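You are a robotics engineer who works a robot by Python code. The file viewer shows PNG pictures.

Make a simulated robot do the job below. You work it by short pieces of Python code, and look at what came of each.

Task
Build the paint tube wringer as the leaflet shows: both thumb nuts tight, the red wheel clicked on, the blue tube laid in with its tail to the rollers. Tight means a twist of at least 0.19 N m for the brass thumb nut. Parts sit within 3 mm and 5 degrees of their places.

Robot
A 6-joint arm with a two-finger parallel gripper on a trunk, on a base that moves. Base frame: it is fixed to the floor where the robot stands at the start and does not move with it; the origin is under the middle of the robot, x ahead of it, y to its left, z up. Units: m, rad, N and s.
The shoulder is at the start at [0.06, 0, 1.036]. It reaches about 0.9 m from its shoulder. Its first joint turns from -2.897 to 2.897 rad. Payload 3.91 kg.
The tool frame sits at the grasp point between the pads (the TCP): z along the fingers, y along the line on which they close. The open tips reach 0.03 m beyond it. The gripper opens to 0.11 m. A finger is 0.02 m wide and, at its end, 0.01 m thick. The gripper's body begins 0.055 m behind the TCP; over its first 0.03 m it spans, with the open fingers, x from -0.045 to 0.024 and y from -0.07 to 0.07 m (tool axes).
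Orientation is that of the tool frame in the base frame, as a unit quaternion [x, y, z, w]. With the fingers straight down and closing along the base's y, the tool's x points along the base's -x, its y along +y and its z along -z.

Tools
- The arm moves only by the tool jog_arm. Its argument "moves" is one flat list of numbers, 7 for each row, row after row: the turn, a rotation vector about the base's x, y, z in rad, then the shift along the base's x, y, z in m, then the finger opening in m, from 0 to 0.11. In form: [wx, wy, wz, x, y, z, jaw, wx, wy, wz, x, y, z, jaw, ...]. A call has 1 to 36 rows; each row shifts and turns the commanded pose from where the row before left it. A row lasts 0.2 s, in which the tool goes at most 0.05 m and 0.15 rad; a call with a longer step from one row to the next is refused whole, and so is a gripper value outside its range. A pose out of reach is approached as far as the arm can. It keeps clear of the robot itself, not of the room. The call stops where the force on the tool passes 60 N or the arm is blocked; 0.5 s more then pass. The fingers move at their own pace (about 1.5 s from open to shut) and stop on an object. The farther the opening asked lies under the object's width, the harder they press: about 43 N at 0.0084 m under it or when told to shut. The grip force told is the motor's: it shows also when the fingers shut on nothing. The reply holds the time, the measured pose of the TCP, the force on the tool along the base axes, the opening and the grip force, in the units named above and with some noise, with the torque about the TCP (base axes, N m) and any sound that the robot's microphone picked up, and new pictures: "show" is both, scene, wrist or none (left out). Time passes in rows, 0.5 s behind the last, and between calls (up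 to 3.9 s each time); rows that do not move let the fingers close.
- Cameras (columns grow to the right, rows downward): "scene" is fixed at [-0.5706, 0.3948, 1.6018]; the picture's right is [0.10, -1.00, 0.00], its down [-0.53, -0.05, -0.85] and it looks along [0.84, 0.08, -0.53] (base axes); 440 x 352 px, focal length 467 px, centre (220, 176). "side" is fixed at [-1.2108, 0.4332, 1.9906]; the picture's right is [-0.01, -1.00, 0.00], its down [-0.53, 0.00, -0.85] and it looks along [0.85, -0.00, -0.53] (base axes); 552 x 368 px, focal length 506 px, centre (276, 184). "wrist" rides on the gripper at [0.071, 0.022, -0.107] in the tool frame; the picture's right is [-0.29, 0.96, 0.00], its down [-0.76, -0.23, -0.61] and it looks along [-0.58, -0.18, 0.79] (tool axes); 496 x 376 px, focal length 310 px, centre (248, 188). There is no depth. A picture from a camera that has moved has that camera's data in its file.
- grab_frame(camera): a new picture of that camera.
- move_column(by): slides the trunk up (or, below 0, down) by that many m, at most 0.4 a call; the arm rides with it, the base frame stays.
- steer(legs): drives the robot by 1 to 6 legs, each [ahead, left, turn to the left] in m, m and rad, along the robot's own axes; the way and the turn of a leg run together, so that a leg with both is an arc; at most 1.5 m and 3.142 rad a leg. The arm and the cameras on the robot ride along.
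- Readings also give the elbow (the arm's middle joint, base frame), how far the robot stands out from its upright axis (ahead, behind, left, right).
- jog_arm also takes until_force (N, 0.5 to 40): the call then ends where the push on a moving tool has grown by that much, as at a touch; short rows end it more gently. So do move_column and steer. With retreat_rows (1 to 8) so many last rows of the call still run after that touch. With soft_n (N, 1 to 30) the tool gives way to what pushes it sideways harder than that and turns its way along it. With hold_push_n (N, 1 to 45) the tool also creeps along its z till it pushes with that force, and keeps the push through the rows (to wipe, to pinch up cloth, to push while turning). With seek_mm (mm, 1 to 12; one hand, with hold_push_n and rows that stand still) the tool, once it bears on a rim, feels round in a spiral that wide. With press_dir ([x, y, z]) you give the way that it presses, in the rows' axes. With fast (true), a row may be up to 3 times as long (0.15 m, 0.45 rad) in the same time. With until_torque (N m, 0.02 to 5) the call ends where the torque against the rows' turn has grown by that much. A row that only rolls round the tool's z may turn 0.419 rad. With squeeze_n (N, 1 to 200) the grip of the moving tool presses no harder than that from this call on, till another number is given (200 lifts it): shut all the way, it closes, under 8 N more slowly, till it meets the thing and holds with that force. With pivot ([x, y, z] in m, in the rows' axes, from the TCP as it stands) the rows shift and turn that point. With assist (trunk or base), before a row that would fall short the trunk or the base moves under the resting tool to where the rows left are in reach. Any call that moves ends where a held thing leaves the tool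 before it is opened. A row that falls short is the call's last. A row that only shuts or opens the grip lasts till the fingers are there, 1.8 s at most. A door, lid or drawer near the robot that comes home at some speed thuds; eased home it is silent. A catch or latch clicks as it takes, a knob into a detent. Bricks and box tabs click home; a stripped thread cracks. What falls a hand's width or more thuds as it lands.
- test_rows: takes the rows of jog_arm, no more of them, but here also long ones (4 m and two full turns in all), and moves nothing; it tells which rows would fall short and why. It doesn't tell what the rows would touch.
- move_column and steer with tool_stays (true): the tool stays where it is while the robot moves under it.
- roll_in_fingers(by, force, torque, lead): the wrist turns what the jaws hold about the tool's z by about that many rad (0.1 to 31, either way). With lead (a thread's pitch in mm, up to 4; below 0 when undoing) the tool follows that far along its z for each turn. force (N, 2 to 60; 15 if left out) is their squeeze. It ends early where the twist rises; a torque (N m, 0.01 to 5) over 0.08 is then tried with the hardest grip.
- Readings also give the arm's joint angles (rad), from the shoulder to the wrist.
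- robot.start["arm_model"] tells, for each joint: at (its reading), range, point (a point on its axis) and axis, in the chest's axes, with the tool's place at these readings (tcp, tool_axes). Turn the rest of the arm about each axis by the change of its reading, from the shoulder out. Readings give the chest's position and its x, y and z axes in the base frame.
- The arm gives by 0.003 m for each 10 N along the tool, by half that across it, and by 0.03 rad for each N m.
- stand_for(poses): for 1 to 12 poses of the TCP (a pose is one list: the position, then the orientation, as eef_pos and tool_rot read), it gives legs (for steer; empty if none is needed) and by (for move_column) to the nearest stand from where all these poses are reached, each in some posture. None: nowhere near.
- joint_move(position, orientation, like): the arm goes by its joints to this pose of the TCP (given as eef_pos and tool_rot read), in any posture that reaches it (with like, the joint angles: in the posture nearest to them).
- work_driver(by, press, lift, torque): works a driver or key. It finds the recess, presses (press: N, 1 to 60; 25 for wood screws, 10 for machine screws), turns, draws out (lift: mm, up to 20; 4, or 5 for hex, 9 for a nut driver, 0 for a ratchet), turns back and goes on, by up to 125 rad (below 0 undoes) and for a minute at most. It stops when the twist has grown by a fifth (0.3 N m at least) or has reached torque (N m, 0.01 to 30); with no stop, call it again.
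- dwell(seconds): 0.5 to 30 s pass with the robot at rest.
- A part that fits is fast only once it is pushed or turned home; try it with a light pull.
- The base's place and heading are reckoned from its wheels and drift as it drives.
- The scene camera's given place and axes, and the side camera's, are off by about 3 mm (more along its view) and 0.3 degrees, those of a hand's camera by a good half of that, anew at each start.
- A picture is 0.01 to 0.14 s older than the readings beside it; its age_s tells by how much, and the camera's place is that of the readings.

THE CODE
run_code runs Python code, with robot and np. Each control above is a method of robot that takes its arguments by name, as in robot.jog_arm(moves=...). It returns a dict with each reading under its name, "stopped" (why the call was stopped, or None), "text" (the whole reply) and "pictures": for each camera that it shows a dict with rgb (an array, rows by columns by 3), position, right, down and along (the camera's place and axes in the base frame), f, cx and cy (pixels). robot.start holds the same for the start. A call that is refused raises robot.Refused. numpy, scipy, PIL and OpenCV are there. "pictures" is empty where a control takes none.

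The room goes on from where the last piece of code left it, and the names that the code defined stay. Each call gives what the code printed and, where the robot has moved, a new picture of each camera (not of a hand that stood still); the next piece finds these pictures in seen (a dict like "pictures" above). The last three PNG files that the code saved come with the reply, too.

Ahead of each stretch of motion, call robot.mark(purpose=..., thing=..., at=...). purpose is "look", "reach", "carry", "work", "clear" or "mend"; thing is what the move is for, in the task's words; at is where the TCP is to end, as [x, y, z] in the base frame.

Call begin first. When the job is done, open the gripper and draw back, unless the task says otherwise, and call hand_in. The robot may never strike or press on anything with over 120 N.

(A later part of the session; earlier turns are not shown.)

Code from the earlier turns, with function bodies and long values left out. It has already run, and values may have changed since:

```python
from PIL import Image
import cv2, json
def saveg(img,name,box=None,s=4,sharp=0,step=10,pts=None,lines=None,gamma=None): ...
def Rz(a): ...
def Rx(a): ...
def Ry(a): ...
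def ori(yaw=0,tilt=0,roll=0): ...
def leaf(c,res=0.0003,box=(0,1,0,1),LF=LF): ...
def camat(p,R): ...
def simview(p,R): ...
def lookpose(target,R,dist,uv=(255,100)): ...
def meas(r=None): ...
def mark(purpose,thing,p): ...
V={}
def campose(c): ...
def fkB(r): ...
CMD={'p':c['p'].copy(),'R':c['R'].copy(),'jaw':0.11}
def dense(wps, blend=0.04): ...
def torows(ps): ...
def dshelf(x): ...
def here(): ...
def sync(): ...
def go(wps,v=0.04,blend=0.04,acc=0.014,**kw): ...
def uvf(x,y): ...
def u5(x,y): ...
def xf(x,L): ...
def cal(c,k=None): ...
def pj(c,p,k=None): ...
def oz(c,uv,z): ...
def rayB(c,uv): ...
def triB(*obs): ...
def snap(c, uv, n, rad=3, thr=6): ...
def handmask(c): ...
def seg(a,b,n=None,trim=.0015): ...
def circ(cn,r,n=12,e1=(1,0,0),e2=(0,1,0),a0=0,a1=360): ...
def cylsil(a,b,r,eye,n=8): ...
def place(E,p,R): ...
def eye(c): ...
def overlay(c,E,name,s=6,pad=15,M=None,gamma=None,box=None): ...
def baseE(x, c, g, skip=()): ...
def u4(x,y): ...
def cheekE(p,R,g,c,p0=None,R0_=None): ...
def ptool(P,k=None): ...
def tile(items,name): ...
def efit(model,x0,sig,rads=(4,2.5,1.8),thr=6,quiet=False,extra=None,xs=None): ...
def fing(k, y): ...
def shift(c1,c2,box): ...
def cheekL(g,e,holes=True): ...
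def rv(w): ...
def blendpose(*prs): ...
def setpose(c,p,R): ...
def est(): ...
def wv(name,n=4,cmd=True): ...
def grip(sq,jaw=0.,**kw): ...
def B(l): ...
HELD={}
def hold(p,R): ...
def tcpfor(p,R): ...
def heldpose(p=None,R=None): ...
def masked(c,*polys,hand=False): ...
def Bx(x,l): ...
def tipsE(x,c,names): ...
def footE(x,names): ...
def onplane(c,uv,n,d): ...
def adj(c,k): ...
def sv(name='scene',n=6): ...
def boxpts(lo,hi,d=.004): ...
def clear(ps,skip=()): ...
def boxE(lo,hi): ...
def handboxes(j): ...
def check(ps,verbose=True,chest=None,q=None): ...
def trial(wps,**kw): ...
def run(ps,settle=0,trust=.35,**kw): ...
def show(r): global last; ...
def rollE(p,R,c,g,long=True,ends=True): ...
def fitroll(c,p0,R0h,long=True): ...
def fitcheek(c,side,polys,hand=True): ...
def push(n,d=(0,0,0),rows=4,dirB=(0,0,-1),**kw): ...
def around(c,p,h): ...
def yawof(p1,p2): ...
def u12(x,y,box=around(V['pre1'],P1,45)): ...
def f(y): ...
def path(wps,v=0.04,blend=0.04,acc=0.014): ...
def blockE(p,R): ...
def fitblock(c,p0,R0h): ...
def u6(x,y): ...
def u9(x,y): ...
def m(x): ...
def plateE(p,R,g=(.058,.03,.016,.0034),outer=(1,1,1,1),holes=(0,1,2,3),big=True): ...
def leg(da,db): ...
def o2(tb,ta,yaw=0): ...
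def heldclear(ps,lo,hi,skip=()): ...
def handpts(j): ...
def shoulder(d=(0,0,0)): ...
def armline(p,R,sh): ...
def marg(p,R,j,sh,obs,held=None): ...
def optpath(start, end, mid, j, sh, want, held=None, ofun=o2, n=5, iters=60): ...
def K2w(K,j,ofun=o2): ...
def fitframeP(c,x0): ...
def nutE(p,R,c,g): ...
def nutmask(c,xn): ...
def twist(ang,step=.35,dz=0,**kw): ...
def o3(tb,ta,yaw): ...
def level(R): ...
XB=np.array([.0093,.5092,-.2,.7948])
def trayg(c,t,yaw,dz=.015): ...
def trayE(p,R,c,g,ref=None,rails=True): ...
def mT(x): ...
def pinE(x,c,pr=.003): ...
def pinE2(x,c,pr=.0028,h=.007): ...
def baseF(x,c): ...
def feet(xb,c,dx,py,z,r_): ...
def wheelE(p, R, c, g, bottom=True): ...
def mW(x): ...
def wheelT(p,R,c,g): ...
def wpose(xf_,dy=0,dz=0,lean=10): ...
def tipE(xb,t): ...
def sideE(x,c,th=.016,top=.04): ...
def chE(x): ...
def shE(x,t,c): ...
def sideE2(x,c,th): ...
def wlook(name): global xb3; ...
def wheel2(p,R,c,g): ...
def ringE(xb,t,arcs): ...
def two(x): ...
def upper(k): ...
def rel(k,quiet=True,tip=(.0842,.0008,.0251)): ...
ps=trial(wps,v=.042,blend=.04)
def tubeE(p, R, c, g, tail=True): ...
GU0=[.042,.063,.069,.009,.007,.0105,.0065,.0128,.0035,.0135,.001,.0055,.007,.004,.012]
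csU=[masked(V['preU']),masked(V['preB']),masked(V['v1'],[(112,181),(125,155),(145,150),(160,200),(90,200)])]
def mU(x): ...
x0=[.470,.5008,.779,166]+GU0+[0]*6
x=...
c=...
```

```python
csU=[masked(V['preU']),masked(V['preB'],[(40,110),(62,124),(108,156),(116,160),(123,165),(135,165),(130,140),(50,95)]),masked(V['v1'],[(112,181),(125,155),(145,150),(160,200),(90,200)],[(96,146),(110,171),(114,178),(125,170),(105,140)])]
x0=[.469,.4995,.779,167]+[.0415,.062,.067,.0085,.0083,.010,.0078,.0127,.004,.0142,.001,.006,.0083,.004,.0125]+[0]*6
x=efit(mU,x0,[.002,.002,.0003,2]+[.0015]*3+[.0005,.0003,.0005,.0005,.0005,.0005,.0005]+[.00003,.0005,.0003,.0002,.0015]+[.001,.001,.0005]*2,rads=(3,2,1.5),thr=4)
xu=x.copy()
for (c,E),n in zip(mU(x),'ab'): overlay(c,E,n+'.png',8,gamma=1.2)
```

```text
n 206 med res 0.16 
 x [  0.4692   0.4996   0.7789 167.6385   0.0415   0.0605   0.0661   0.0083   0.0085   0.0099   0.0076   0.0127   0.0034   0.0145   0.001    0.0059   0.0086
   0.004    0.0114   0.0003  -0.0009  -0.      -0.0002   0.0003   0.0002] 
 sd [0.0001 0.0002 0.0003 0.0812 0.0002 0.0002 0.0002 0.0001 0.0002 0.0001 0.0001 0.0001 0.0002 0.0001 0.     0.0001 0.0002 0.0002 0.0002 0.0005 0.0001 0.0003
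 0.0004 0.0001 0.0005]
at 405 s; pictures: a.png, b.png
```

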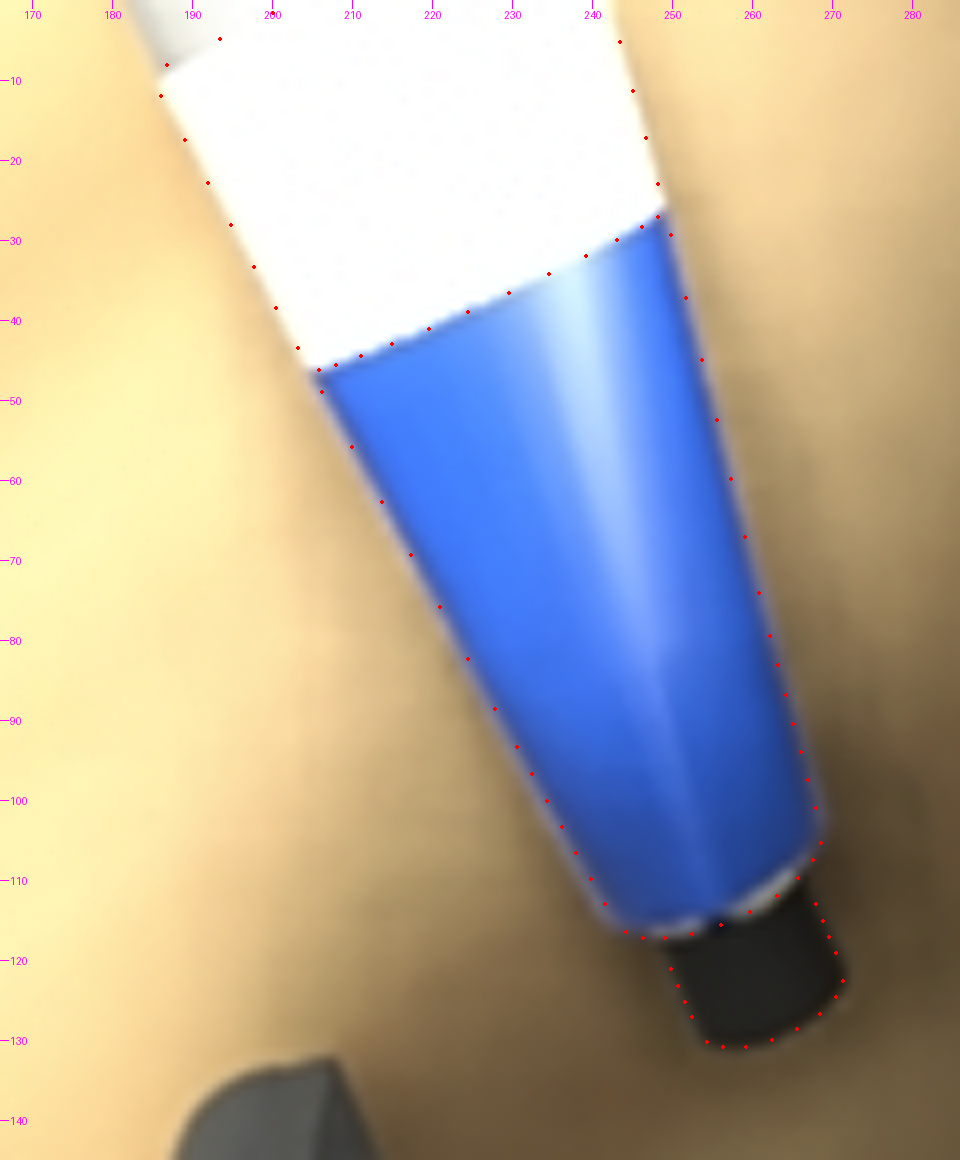

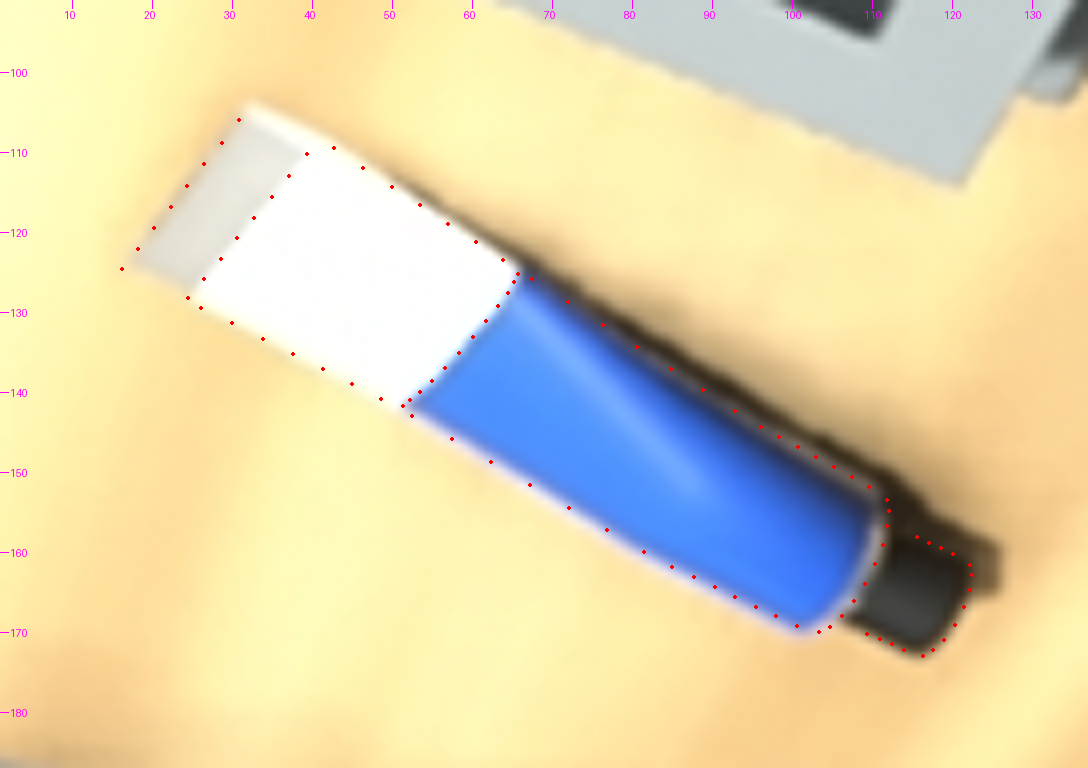

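```python
GU=xu[4:19].copy()
L=V['leaf']
saveg(L['rgb'],'a.png',(88,14,196,114),12,gamma=.6,step=5)
```

```text
at 405 s; pictures: a.png
```

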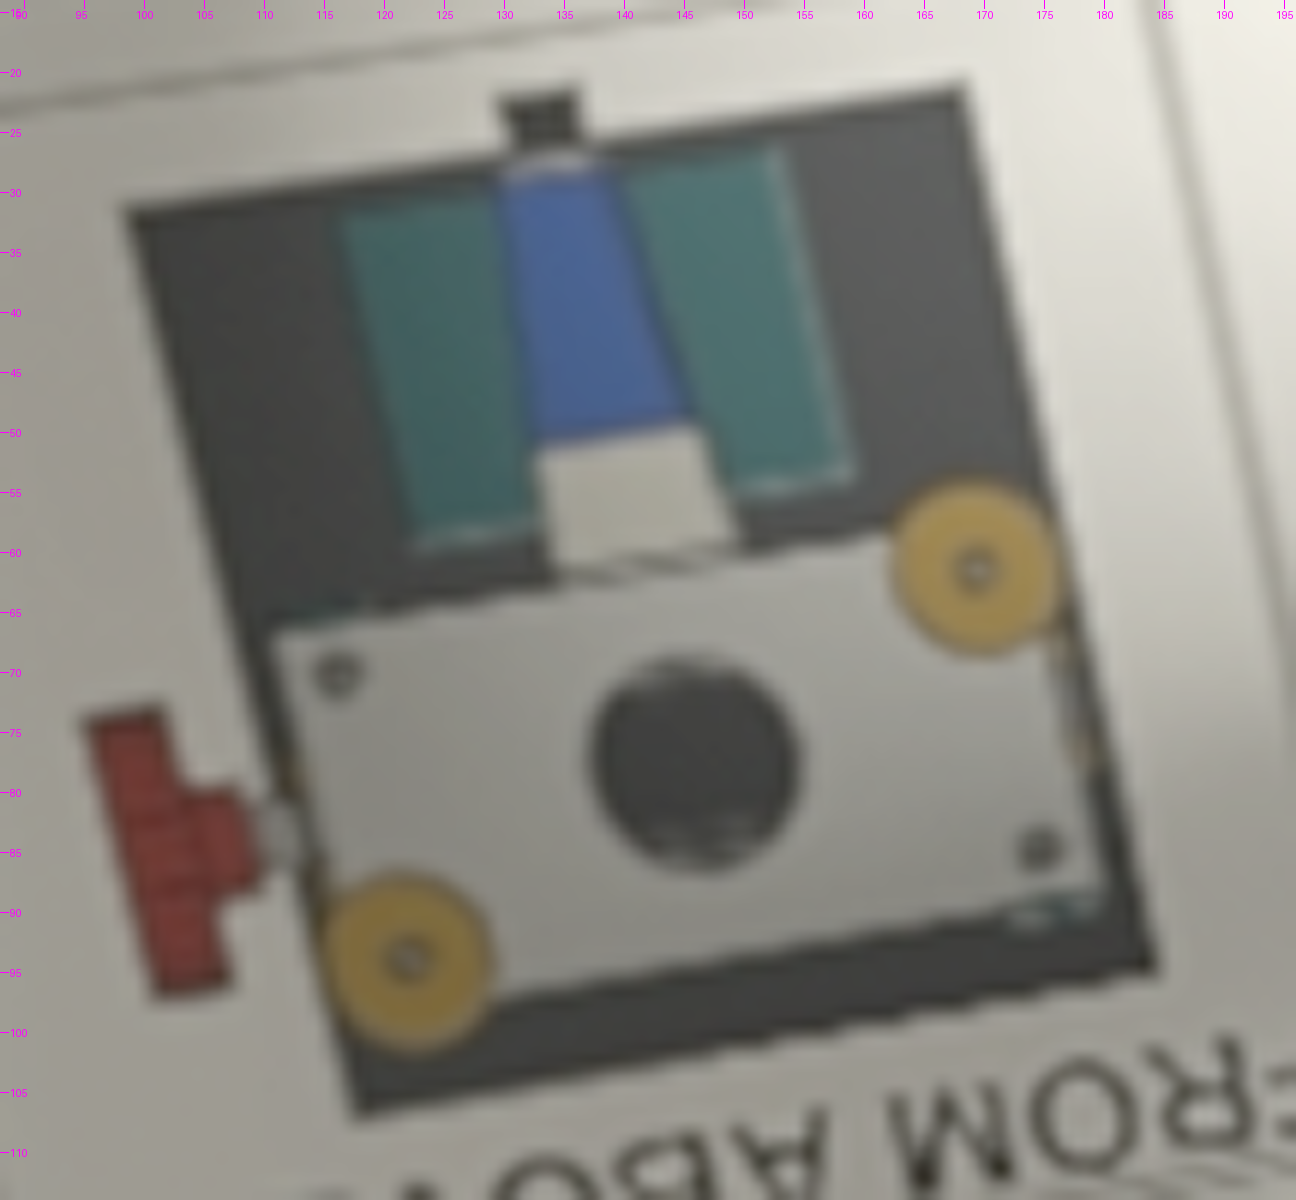

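```python
src=np.array([(116.1,70.2),(169.4,61.3),(174.6,84.9),(122.2,93.9),(145.8,77.6),(98.1,31.1),(168.4,20.9),(184.7,95.2),(117.5,107.4)])
dst=np.array([(50,-22),(-50,-22),(-50,22),(50,22),(0,0),(65,-95),(-65,-95),(-65,45),(65,45)],float)
H,_=cv2.findHomography(src,dst,0)
T=lambda P:cv2.perspectiveTransform(np.array(P,float)[None],H)[0].round(1)
print(T(src)-dst)
print('tray',T([(116,31.9),(153.5,26.1),(159.3,54.0),(122.4,59.8)]))
print('cap end',T([(129.5,22.0),(136.4,21.1)]),'blue end',T([(129.6,29.0),(138.7,27.5)]),'boundary',T([(132.5,51.4),(146.4,49.2)]),'plate',T([(110.4,66.9),(161,58.7)]),'wheel',T([(95,73.7),(100.8,97.5),(108,79.2),(110.2,88.3)]))
S=np.array([[6,0,600],[0,-6,330],[0,0,1.]])@H@np.array([[1,0,.5],[0,1,.5],[0,0,1]])
im=cv2.warpPerspective((255*(L['rgb']/255.)**.6).astype(np.uint8),S,(1200,1020),flags=cv2.INTER_CUBIC)
prof=im[:,588:612].mean(1);ys=(330-np.arange(1020))/6
g=np.linalg.norm(prof[6:]-prof[:-6],axis=1);yy=ys[3:-3]
from scipy.signal import find_peaks
print([(round(yy[i],1),int(g[i])) for i in find_peaks(g,height=8,distance=6)[0]])
for x0_ in(440,740):
    prof=im[:,x0_-10:x0_+30].mean(1);g=np.linalg.norm(prof[6:]-prof[:-6],axis=1);print([(round(yy[i],1),int(g[i])) for i in find_peaks(g,height=8,distance=6)[0]])
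for y in range(-110,50,10): cv2.line(im,(0,330-6*y),(30,330-6*y),(255,0,255));cv2.putText(im,str(y),(32,335-6*y),0,.45,(255,0,255))
Image.fromarray(im).save('a.png')
```

```text
[[ 0.5 -0.1]
 [-0.2 -0.4]
 [-0.1  0.4]
 [ 0.1  0.1]
 [ 0.2 -0. ]
 [-0.2  0. ]
 [ 0.   0.2]
 [ 0.1 -0.2]
 [-0.4  0. ]]
tray [[ 34.  -89.1]
 [-35.6 -89.5]
 [-34.6 -38.5]
 [ 34.7 -38.7]]
cap end [[   5.9 -102.8]
 [  -6.8 -102.6]] blue end [[  8.6 -90.6]
 [ -8.3 -90.9]] boundary [[ 13.  -50.7]
 [-13.  -50.7]] plate [[ 59.1 -29.6]
 [-35.7 -29.6]] wheel [[ 89.1 -22.1]
 [ 89.7  21.9]
 [ 68.8  -8.5]
 [ 69.    8.3]]
[(np.float64(45.3), 50), (np.float64(30.3), 39), (np.float64(17.0), 34), (np.float64(12.5), 8), (np.float64(-11.7), 11), (np.float64(-13.0), 15), (np.float64(-16.7), 33), (np.float64(-28.5), 22), (np.float64(-33.0), 29), (np.float64(-50.3), 38), (np.float64(-53.5), 8), (np.float64(-90.7), 27), (np.float64(-93.8), 42), (np.float64(-101.5), 55), (np.float64(-102.7), 60), (np.float64(-109.5), 17), (np.float64(-112.7), 19)]
[(np.float64(44.5), 46), (np.float64(30.7), 37), (np.float64(-29.7), 47), (np.float64(-37.7), 20), (np.float64(-40.8), 12), (np.float64(-88.3), 10), (np.float64(-90.7), 9), (np.float64(-94.2), 58), (np.float64(-109.5), 19), (np.float64(-112.8), 19)]
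[(np.float64(44.8), 47), (np.float64(30.0), 35), (np.float64(-29.5), 39), (np.float64(-37.8), 20), (np.float64(-41.0), 14), (np.float64(-88.3), 10), (np.float64(-90.7), 8), (np.float64(-94.0), 51), (np.float64(-109.7), 16), (np.float64(-112.5), 18)]
at 405 s; pictures: a.png
```

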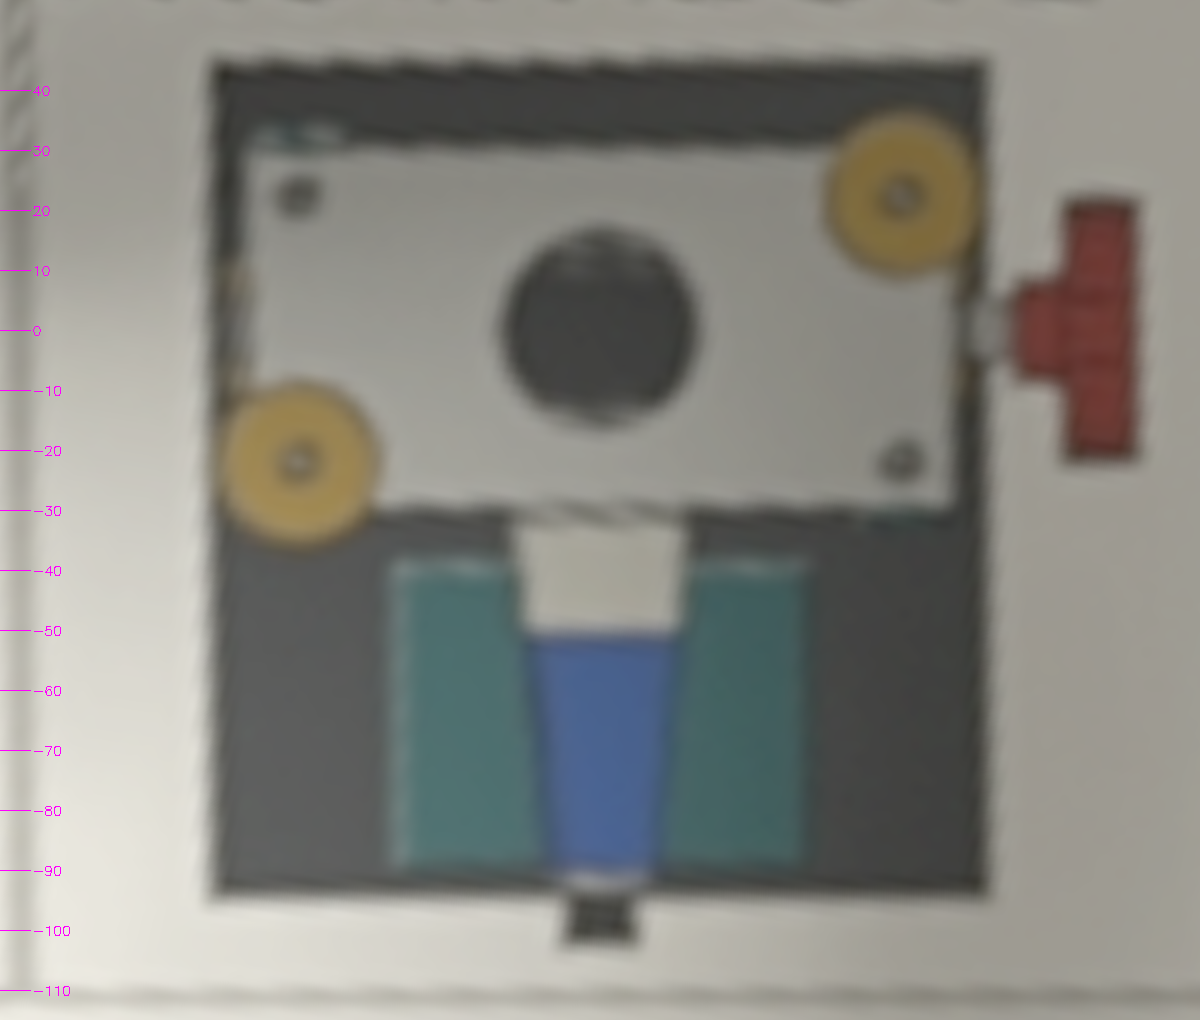

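```python
RU=ori(xu[3]-180,0);pU=np.array([xu[0],xu[1],.8132])+Rz(xu[3])@[0,.005,0]
mark('reach','blue tube',pU)
r=go([(pU,RU,.034)],v=.012,settle=3,trust=.5)
c=masked(wv('atU',8),[(140,250),(190,128),(222,125),(230,180),(222,240)],[(280,103),(312,100),(365,200),(305,212)])
x=efit(lambda x:[(c,tubeE(x[:3],Rz(x[3]),c,GU))],xu[:4],[.002,.002,.002,2],rads=(5,3,2,1.5),thr=4)
print((x[:3]-CMD['p'])@CMD['R'])
overlay(c,tubeE(x[:3],Rz(x[3]),c,GU),'a.png',6,gamma=1.2)
```

```text
rows 5 shelf 0.067 wall 0.020 bench 0.0027 ikerr 0.0000 elbow 0.44 q5 1.50..1.52 q6 -0.79..-0.73 dq 0.02
   clear {}
t 406.4 p [0.4691 0.494  0.8136] F [-0.5 -0.6  0.4] T [ 0.02 -0.02  0.03] open 0.0355 grip 0.1 stop None {'mean force': [0.14, 0.14, -0.07]}
   est [0.4692 0.4945 0.8141] err mm [ 1.1 -0.2  0.9] rot deg [-0.1   0.01  0.23]
n 88 med res 0.34 
 x [  0.4693   0.5002   0.7782 167.5156] 
 sd [0.0001 0.0001 0.0002 0.0699]
[-0.0056  0.0006  0.0355]
at 406 s; pictures: scene, wrist, side, a.png
```

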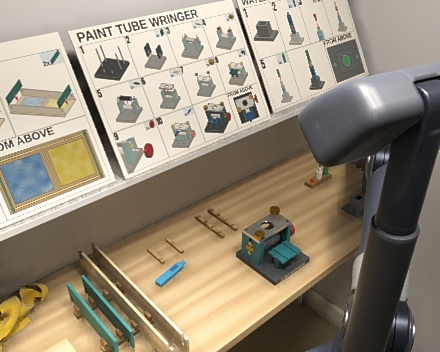

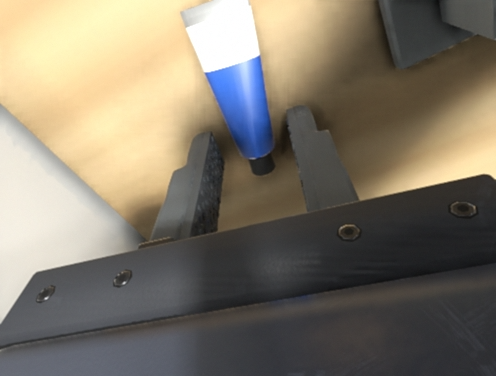

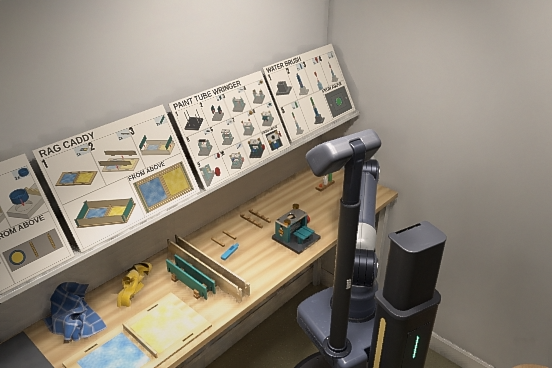

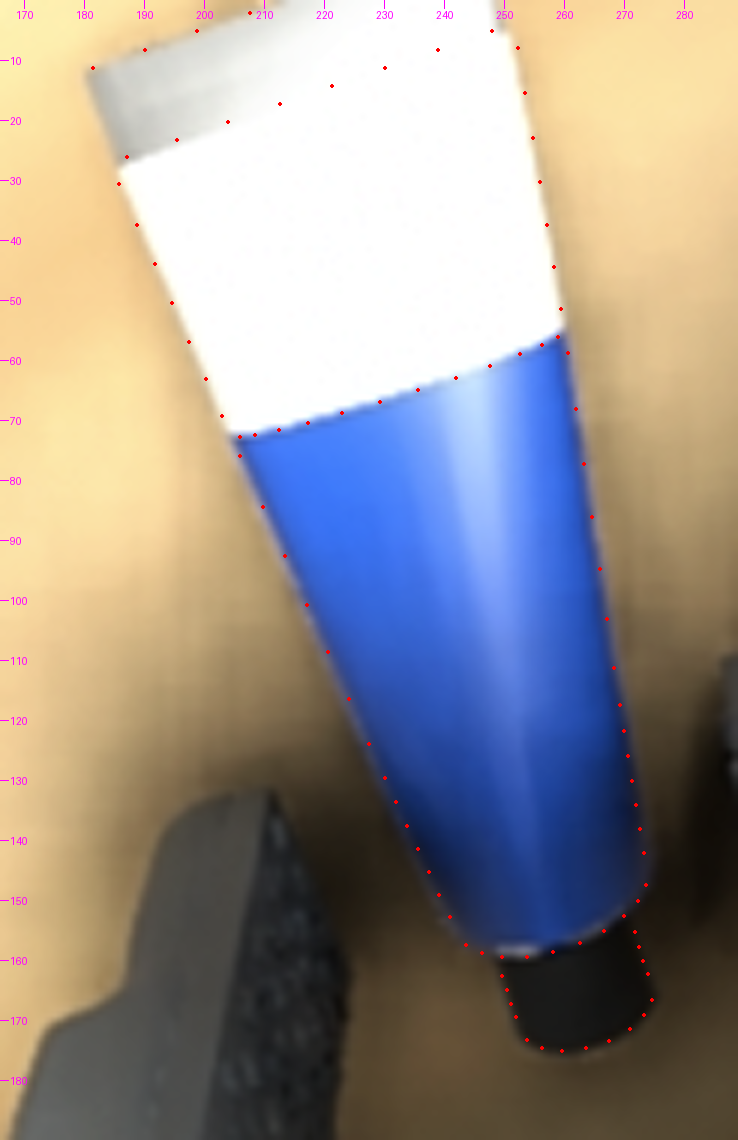

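```python
p=CMD['p']+CMD['R']@[0,.0005,.0019]
r=run([(p,CMD['R'],.030),(p,CMD['R'],0.)],squeeze_n=10)
c=wv('gripU',8)
```

```text
t 407.9 p [0.4686 0.4939 0.8118] F [ 0.4 -0.6 -0.9] T [-0.   -0.01 -0.02] open 0.0196 grip 7.5 stop None {}
   est [0.469  0.4945 0.8121] err mm [ 0.8 -0.2  0.4] rot deg [ 0.08 -0.16  0.12]
at 408 s; pictures: scene, wrist, side
```

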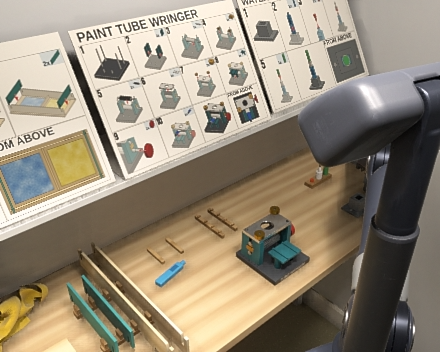

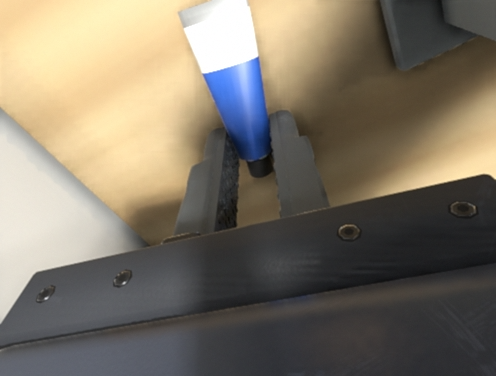

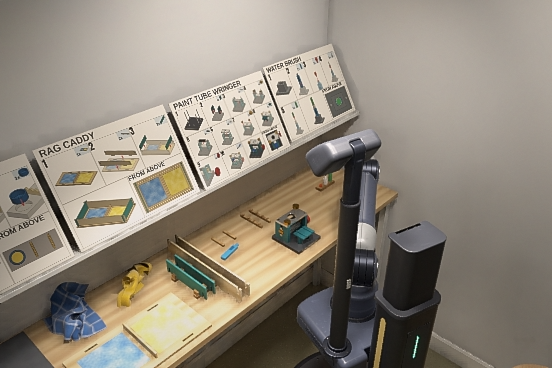

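```python
fmU=([(165,240),(205,128),(228,124),(243,165),(240,232)],[(266,110),(295,108),(332,208),(276,220),(270,160)])
def tfit(k,p,R,sg=(.002,.002,.002,2,.3,.3),show_=True):
    c=masked(V[k],*fmU)
    x=efit(lambda x:[(c,tubeE(p+x[:3],R@Rz(x[3])@Rx(x[4])@Ry(x[5]),c,GU))],[0]*6,sg,rads=(5,3,2,1.5),thr=4)
    p2,R2=p+x[:3],R@Rz(x[3])@Rx(x[4])@Ry(x[5])
    if show_: overlay(c,tubeE(p2,R2,c,GU),'a.png',6,gamma=1.2)
    return p2,R2
p2,R2=tfit('gripU',x[:3],Rz(x[3]))
hold(p2,Rz(np.degrees(np.arctan2(R2[1,0],R2[0,0]))));print(HELD)
def upose(dy=0,dz=0,dx=0): return tcpfor(B((dx,-.0913+dy,.0375+dz)),Rz(XB[2]))
pF,RF,_=upose();print(pF)
p0=CMD['p'].copy();y0=xu[3]-180
wps=[(p0+[-.004,-.002,.062],None,None),((.40,.475,.895),ori(y0-25),None),((.25,.43,.895),ori(y0-100),None),((.10,.403,.892),ori(y0-160),None),(upose(-.014,.02)[0],RF,None),upose(-.004,.008)]
ps=trial(wps,v=.042,blend=.04);heldclear(ps,(-.0145,-.012,0),(.0145,.066,.017))
print(robot.test_rows(moves=sum(torows(ps),[]))['text'])
```

```text
n 63 med res 0.15 
 x [ 0.0005 -0.0001  0.0002 -0.3529 -1.4886  0.0676] 
 sd [0.0001 0.0001 0.0002 0.0947 0.284  0.3011]
{'p': array([-0.0056, -0.0004,  0.0333]), 'R': array([[-0.0103,  0.9999,  0.0008],
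       [ 0.9999,  0.0103, -0.0001],
       [-0.0001,  0.0008, -1.    ]])}
[0.0093 0.4234 0.8656]
rows 30 shelf 0.056 wall 0.023 bench 0.0151 ikerr 0.0000 elbow 0.40 q5 1.04..1.60 q6 -0.79..2.80 dq 0.17
   clear {'tray': ('f+', 6.8)}
   held clear {'cheeks': 8.9, 'rods': 16.0, 'steel': 21.5, 'black': 15.0, 'plate': 6.0, 'nut2': 24.9, 'tray': 3.5, 'wheel': 34.9, 'block': 24.3, 'bench': 11.8}
every row is in reach
at 408 s; pictures: scene, wrist, side, a.png
```

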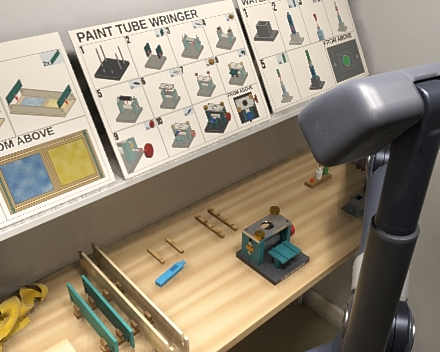

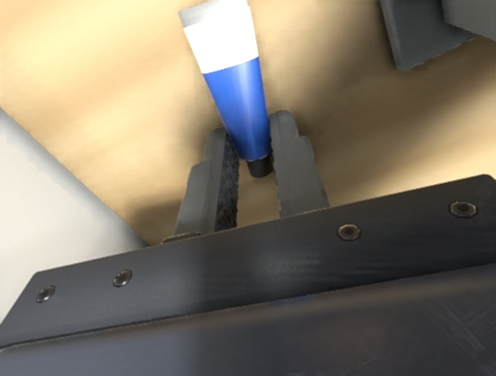

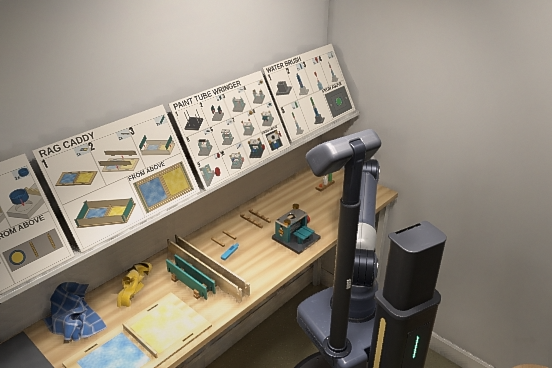

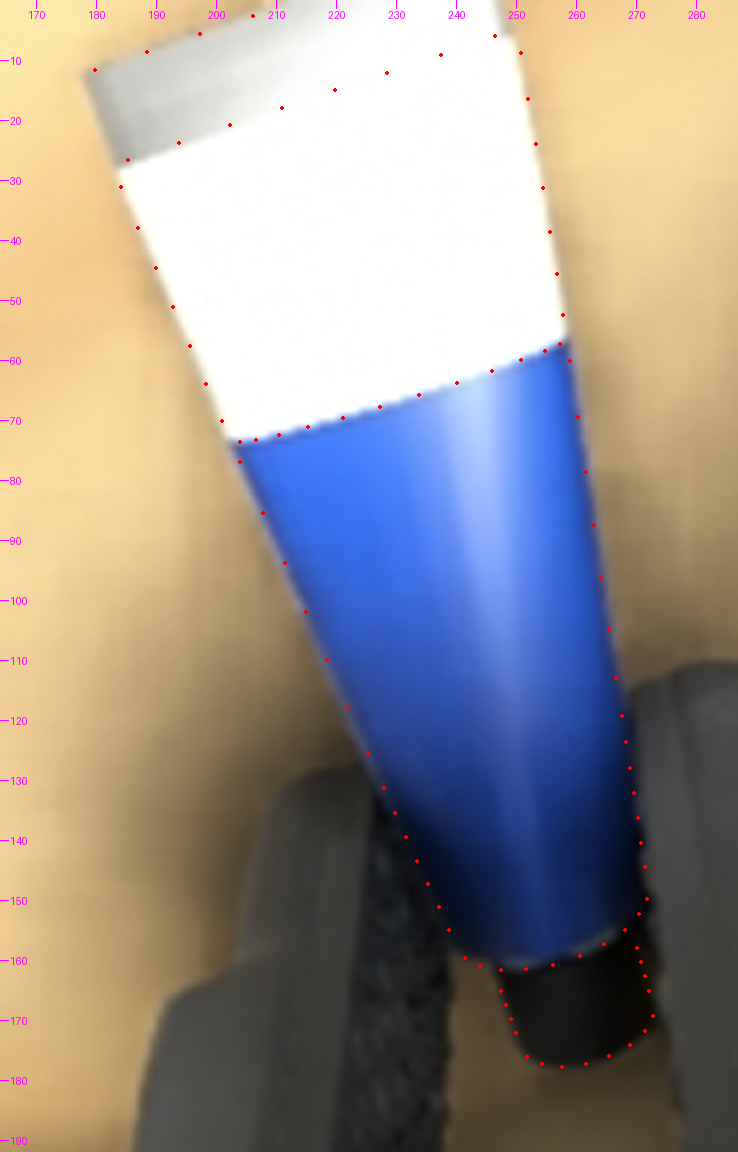

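```python
mark('carry','blue tube',pF)
r=run(path([(p0+[0,0,.03],None,None)],v=.012,acc=.005),squeeze_n=17)
wv('liftU',6);hp,hR=heldpose();p2,R2=tfit('liftU',hp,hR,(.002,.002,.002,2,3,1))
```

```text
t 409.2 p [0.4671 0.494  0.8422] F [ 0.6 -0.4  0.7] T [-0.01  0.04 -0.04] open 0.0192 grip 16.0 stop None {}
   est [0.4672 0.4945 0.8423] err mm [-1.  -0.3  0.5] rot deg [ 0.   -0.15  0.13]
n 62 med res 0.13 
 x [ 0.0003 -0.0001 -0.     -0.2686 -1.2199  2.0063] 
 sd [0.0002 0.0001 0.0002 0.2139 0.2998 1.4414]
at 409 s; pictures: scene, wrist, side, a.png
```

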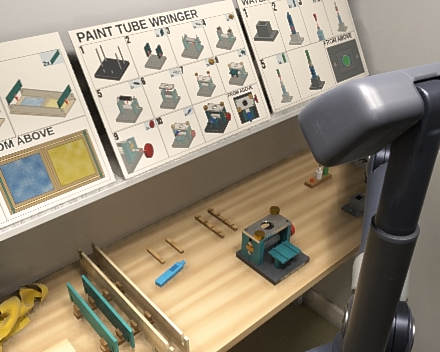

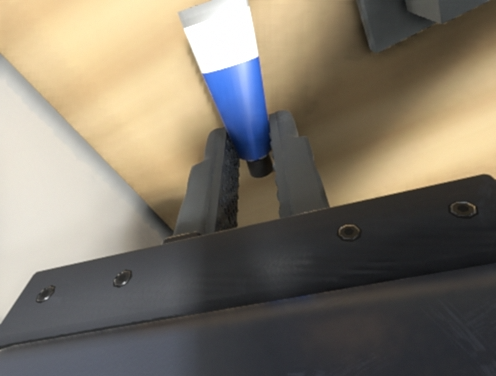

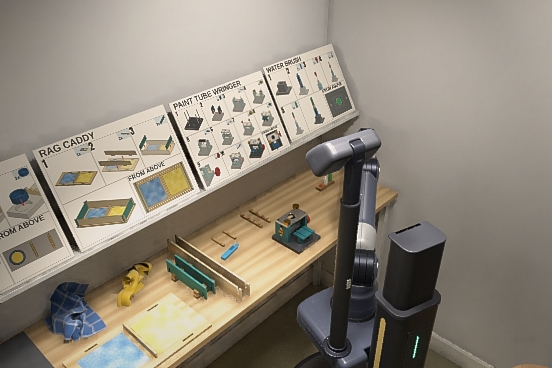

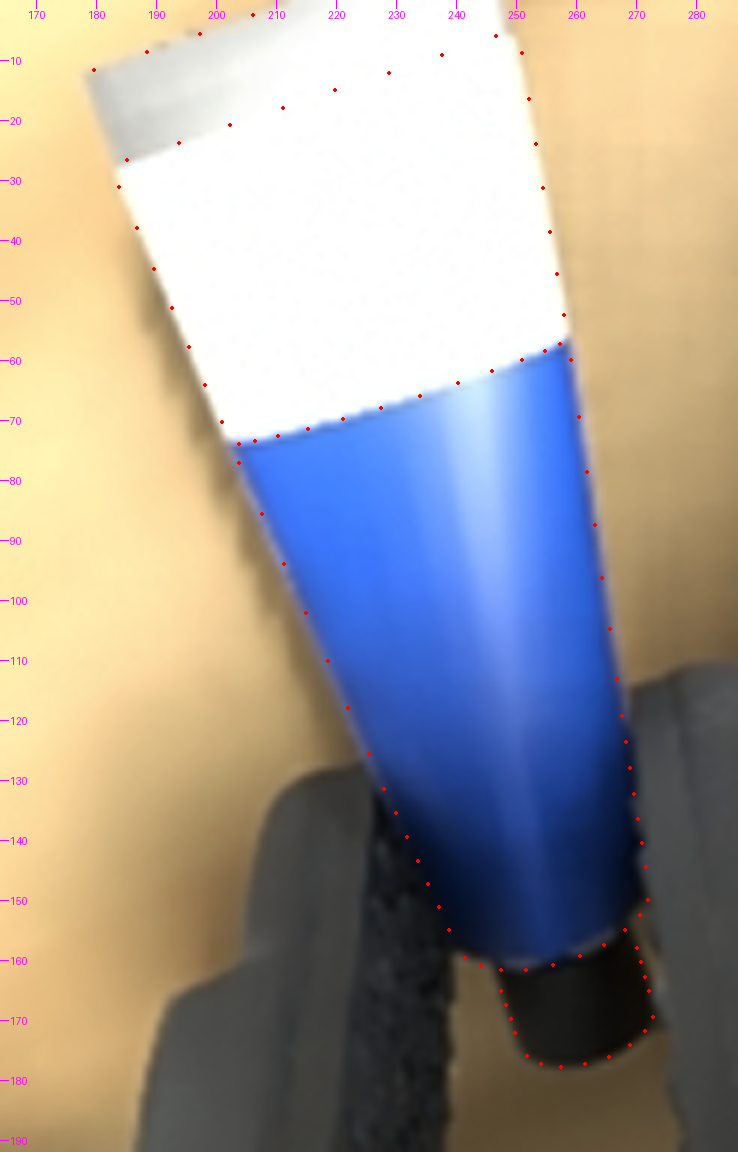

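```python
wps=[(p0+[-.006,-.003,.066],None,None),((.40,.475,.897),ori(y0-25),None),((.25,.43,.897),ori(y0-100),None),((.10,.401,.893),ori(y0-160),None),(upose(-.016,.02)[0],RF,None),upose(-.005,.009)]
ps=trial(wps,v=.040,blend=.04);heldclear(ps,(-.0145,-.012,0),(.0145,.066,.017))
t_=robot.test_rows(moves=sum(torows(ps),[]))['text'];print(t_);assert 'every row' in t_
r=run(ps,settle=4,trust=.5)
c=wv('hovU',10)
```

```text
rows 31 shelf 0.055 wall 0.024 bench 0.0447 ikerr 0.0000 elbow 0.39 q5 1.05..1.62 q6 -0.79..2.79 dq 0.16
   clear {'tray': ('f+', 7.8)}
   held clear {'cheeks': 11.0, 'rods': 18.0, 'steel': 22.9, 'black': 16.0, 'plate': 6.5, 'nut2': 24.7, 'tray': 4.5, 'wheel': 36.8, 'block': 26.4}
every row is in reach
t 416.9 p [0.0095 0.4187 0.8755] F [ 0.3  0.4 -0.3] T [-0.02  0.02  0.  ] open 0.0192 grip 15.2 stop None {'mean force': [-0.25, -0.26, -0.14]}
   est [0.0095 0.4185 0.875 ] err mm [0.2 0.1 0.4] rot deg [ 0.08  0.09 -0.03]
at 417 s; pictures: scene, wrist, side
```

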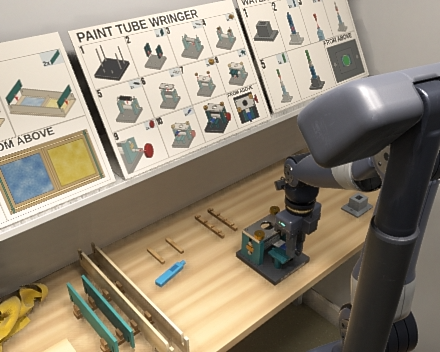

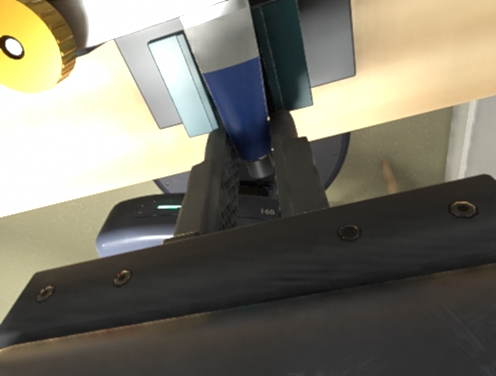

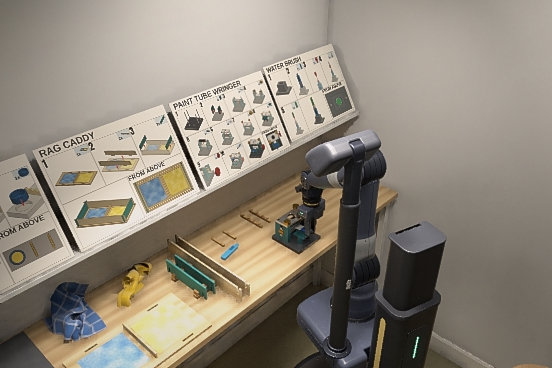

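```python
hp,hR=heldpose()
fmU0=fmU;plm=[(60,0),(260,0),(240,3),(182,22),(80,60)]
fmU=fmU0+(plm,)
p2,R2=tfit('hovU',hp,hR,(.002,.002,.001,2,1,.5),show_=False)
c=masked(V['hovU'],*fmU,[(175,10),(252,0),(275,160),(238,160),(200,80)])
def trayTop(x,c,H=.0375,back=True):
    hl,hw=.034,.025
    E=[seg((i*hl,-hw,H),(i*hl,hw,H),16) for i in(-1,1)]+[seg((i*hl,-hw,H),(i*.021,-hw,H),6) for i in(-1,1)]
    if back:E+=[seg((i*hl,hw,H),(i*.021,hw,H),6) for i in(-1,1)]
    return place(np.vstack(E),np.array([x[0],x[1],x[3]]),Rz(x[2]))
def baseTop(x,c,y1=-.045):
    hw,fr=.065,-.095
    return place(np.vstack([seg((i*hw,fr,0),(i*hw,y1,0),14) for i in(-1,1)]+[seg((i*hw,fr,0),(i*.052,fr,0),8) for i in(-1,1)]),np.array([x[0],x[1],x[3]]),Rz(x[2]))
pt=B((0,-.064,0))
xt=efit(lambda x:[(c,trayTop(x,c))],[pt[0],pt[1],XB[2],pt[2]],[.002,.002,1,.002],thr=4)
xb=efit(lambda x:[(c,baseTop(x,c))],XB,[.002,.002,1,.002],thr=4)
for n,tg in(('tray',np.array([xt[0],xt[1],xt[3]])+Rz(xt[2])@[0,-.0273,.0375]),('base',np.array([xb[0],xb[1],xb[3]])+Rz(xb[2])@[0,-.0913,.0375])): print(n,tg,(tg-p2)*1000,(tg-hp)*1000)
print('tube yaw',np.degrees(np.arctan2(R2[1,0],R2[0,0])))
overlay(c,np.vstack([trayTop(xt,c),baseTop(xb,c),tubeE(p2,R2,c,GU)]),'a.png',6,gamma=.7)
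```

```text
n 56 med res 0.43 
 x [-0.0006 -0.0003  0.0004 -0.2753 -3.0712  1.8783] 
 sd [0.0003 0.0002 0.0002 0.2709 0.536  2.0442]
n 46 med res 0.12 
 x [ 0.0082  0.4453 -0.2024  0.793 ] 
 sd [0.     0.0001 0.082  0.0001]
n 41 med res 0.03 
 x [ 0.0088  0.5096 -0.369   0.7932] 
 sd [0.0001 0.0001 0.0473 0.0001]
tray [0.0081 0.418  0.8305] [ -0.2514   5.2616 -11.3567] [ -0.8964   5.005  -10.9972]
base [0.0082 0.4183 0.8307] [ -0.2096   5.561  -11.159 ] [ -0.8546   5.3044 -10.7995]
tube yaw -0.5908175549877114
at 417 s; pictures: a.png
```

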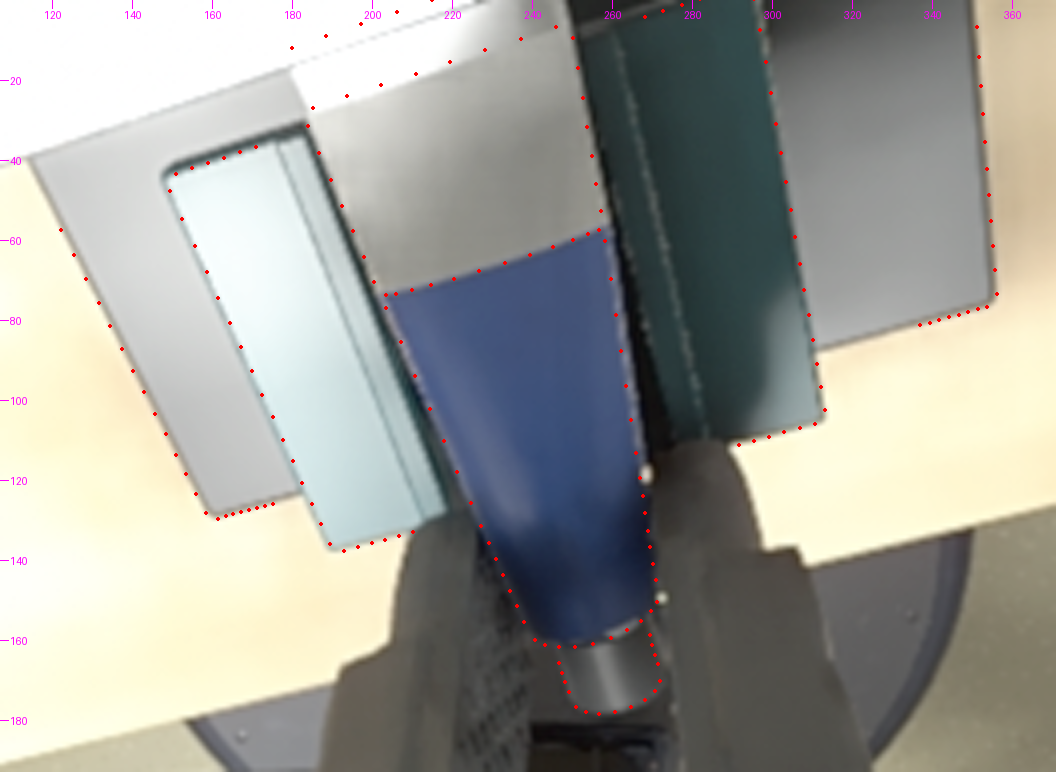

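```python
pa_=CMD['p']+[-.0005,.0052,-.0055]
mark('carry','blue tube',pa_-[0,0,.005])
r=run(path([(pa_,None,None),(pa_-[0,0,.0062],None,None)],v=.0016,blend=.003),until_force=3,settle=1,trust=0)
print(heldpose()[0])
wv('onU',10);hp,hR=heldpose()
p2,R2=tfit('onU',hp,hR,(.002,.002,.001,2,1,.5),show_=False)
saveg(V['onU']['rgb'],'a.png',(90,0,380,200),4,gamma=.7)
```

```text
t 419.0 p [0.0096 0.4216 0.868 ] F [-0.5 -0.3  1.2] T [-0.02 -0.04 -0.02] open 0.0192 grip 15.9 stop stopped in row 8: the force on the tool changed by as much as was asked; the commanded pose now lies on the row's line, as far along as the tool got {}
   est [0.0091 0.422  0.8676] off line mm [ 0.2 -1.6 -0.3]
[0.0085 0.4181 0.8346]
n 52 med res 0.43 
 x [ 0.0003  0.0014  0.0022 -0.1185  0.5489  0.3059] 
 sd [0.0002 0.0002 0.0002 0.1688 0.4635 0.5741]
at 419 s; pictures: scene, wrist, side, a.png
```

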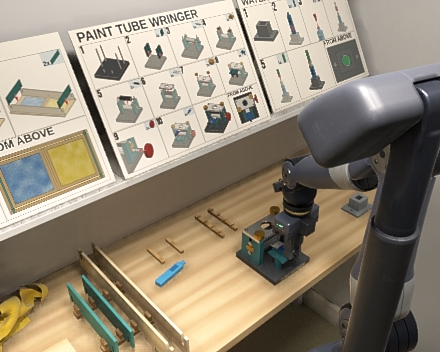

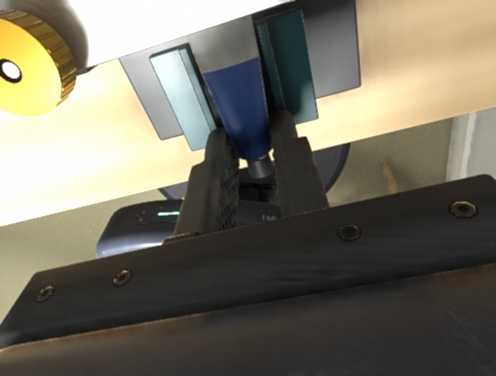

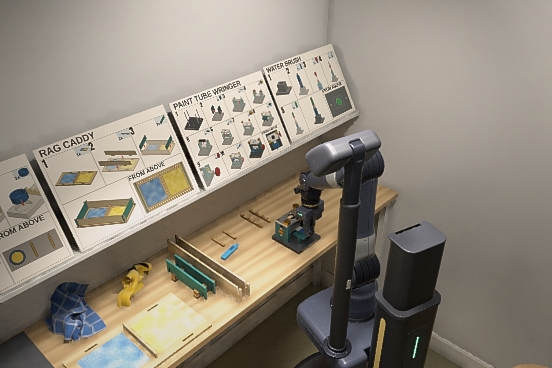

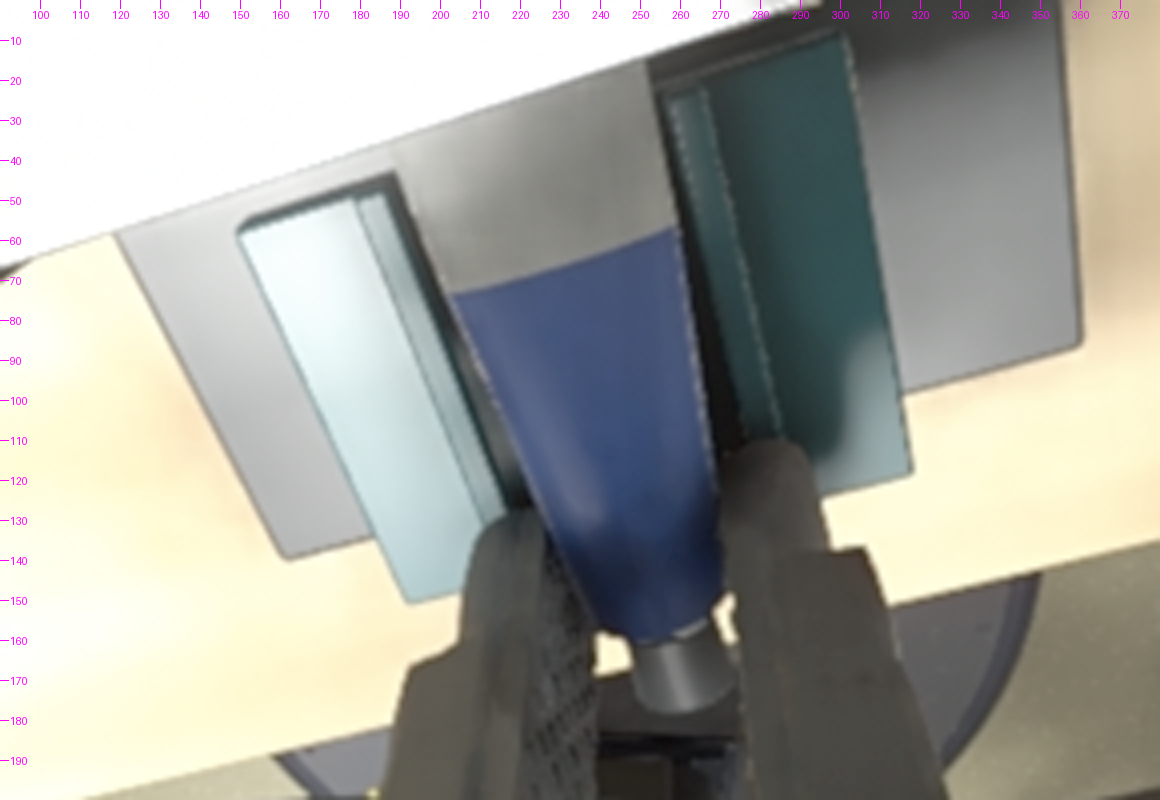

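```python
plm=[(0,0),(300,0),(298,4),(118,62),(80,75),(0,120)]
fmU=fmU0+(plm,)
c=masked(V['onU'],*fmU,[(183,30),(254,10),(275,160),(238,160),(200,80)])
xt=efit(lambda x:[(c,trayTop(x,c))],xt,[.002,.002,1,.002],thr=4,rads=(6,4,2.5,1.8))
xb=efit(lambda x:[(c,baseTop(x,c))],xb,[.002,.002,1,.002],thr=4,rads=(6,4,2.5,1.8))
p2,R2=tfit('onU',hp,hR@Rx(-1.4),(.002,.002,.0001,2,.1,.1),show_=False)
for n,tg in(('tray',np.array([xt[0],xt[1],xt[3]])+Rz(xt[2])@[0,-.0273,.0375]),('base',np.array([xb[0],xb[1],xb[3]])+Rz(xb[2])@[0,-.0913,.0375])): print(n,tg,(tg-p2)*1000,(tg-hp)*1000)
overlay(c,np.vstack([trayTop(xt,c),baseTop(xb,c),tubeE(p2,R2,c,GU)]),'a.png',6,gamma=.7)
```

```text
n 48 med res 0.12 
 x [ 0.0084  0.446  -0.0665  0.7936] 
 sd [0.     0.0001 0.0746 0.0001]
n 43 med res 0.03 
 x [ 0.0088  0.5103 -0.327   0.7938] 
 sd [0.0001 0.0001 0.0479 0.0001]
n 50 med res 0.32 
 x [0.0001 0.0006 0.0013 0.0243 0.0667 0.0324] 
 sd [0.0001 0.0001 0.0002 0.1328 0.1202 0.1056]
tray [0.0084 0.4187 0.8311] [-0.2596 -0.0215 -4.7651] [-0.1261  0.5461 -3.4645]
base [0.0083 0.419  0.8313] [-0.3929  0.3164 -4.6232] [-0.2594  0.884  -3.3226]
at 419 s; pictures: a.png
```

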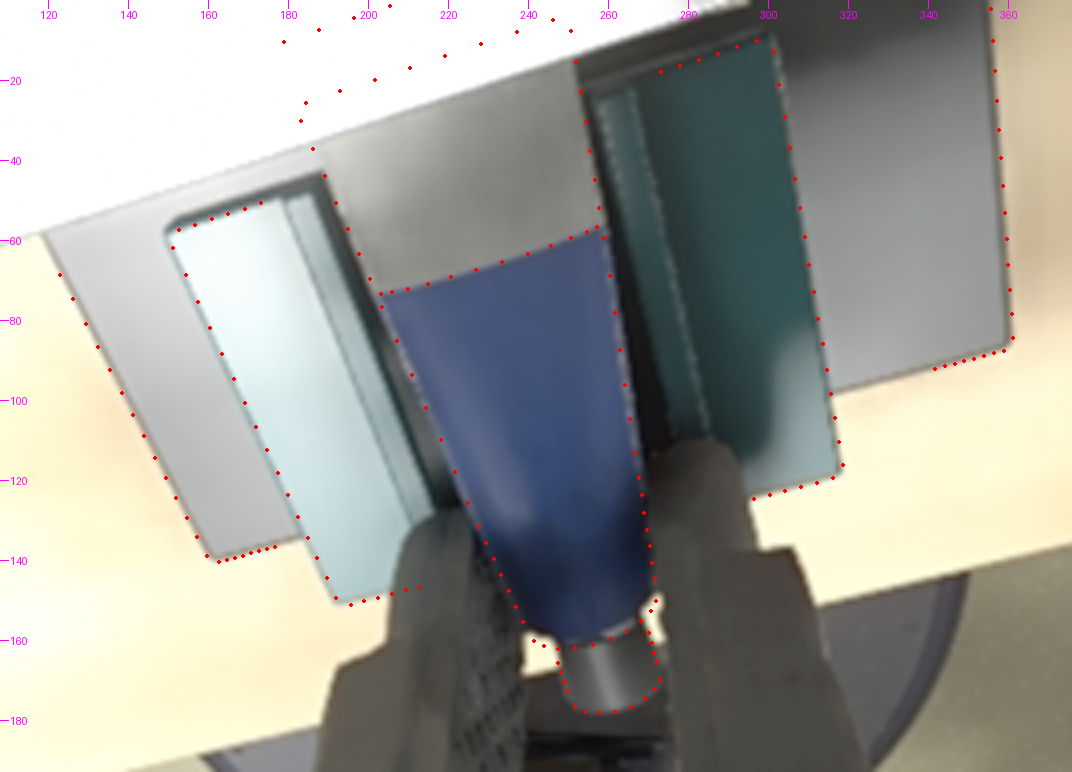

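```python
p=CMD['p']+[-.0002,.0006,-.0002]
r=run([(p,CMD['R'],0.),(p,CMD['R'],0.)])
mark('clear','blue tube',p+[0,-.02,.07])
r=run([(p,CMD['R'],.030)])
wv('relU',10)
saveg(V['relU']['rgb'],'a.png',(90,0,380,200),4,gamma=.7)
```

```text
t 419.5 p [0.0096 0.4216 0.868 ] F [ 0.6 -0.2  1.4] T [-0.06 -0.05 -0.04] open 0.0192 grip 15.9 stop None {}
   est [0.0091 0.422  0.8676] err mm [ 0.4 -2.2 -0.1] rot deg [-0.11 -0.12 -0.05]
t 420.1 p [0.0092 0.4219 0.868 ] F [-0.6 -0.4  1.6] T [0.   0.   0.01] open 0.0299 grip 0.1 stop None {'mean force': [0.3, -0.68, 0.96]}
   est [0.0088 0.4226 0.868 ] err mm [ 0.1 -1.7  0.3] rot deg [-0.13 -0.1  -0.09]
at 420 s; pictures: scene, wrist, side, a.png
```

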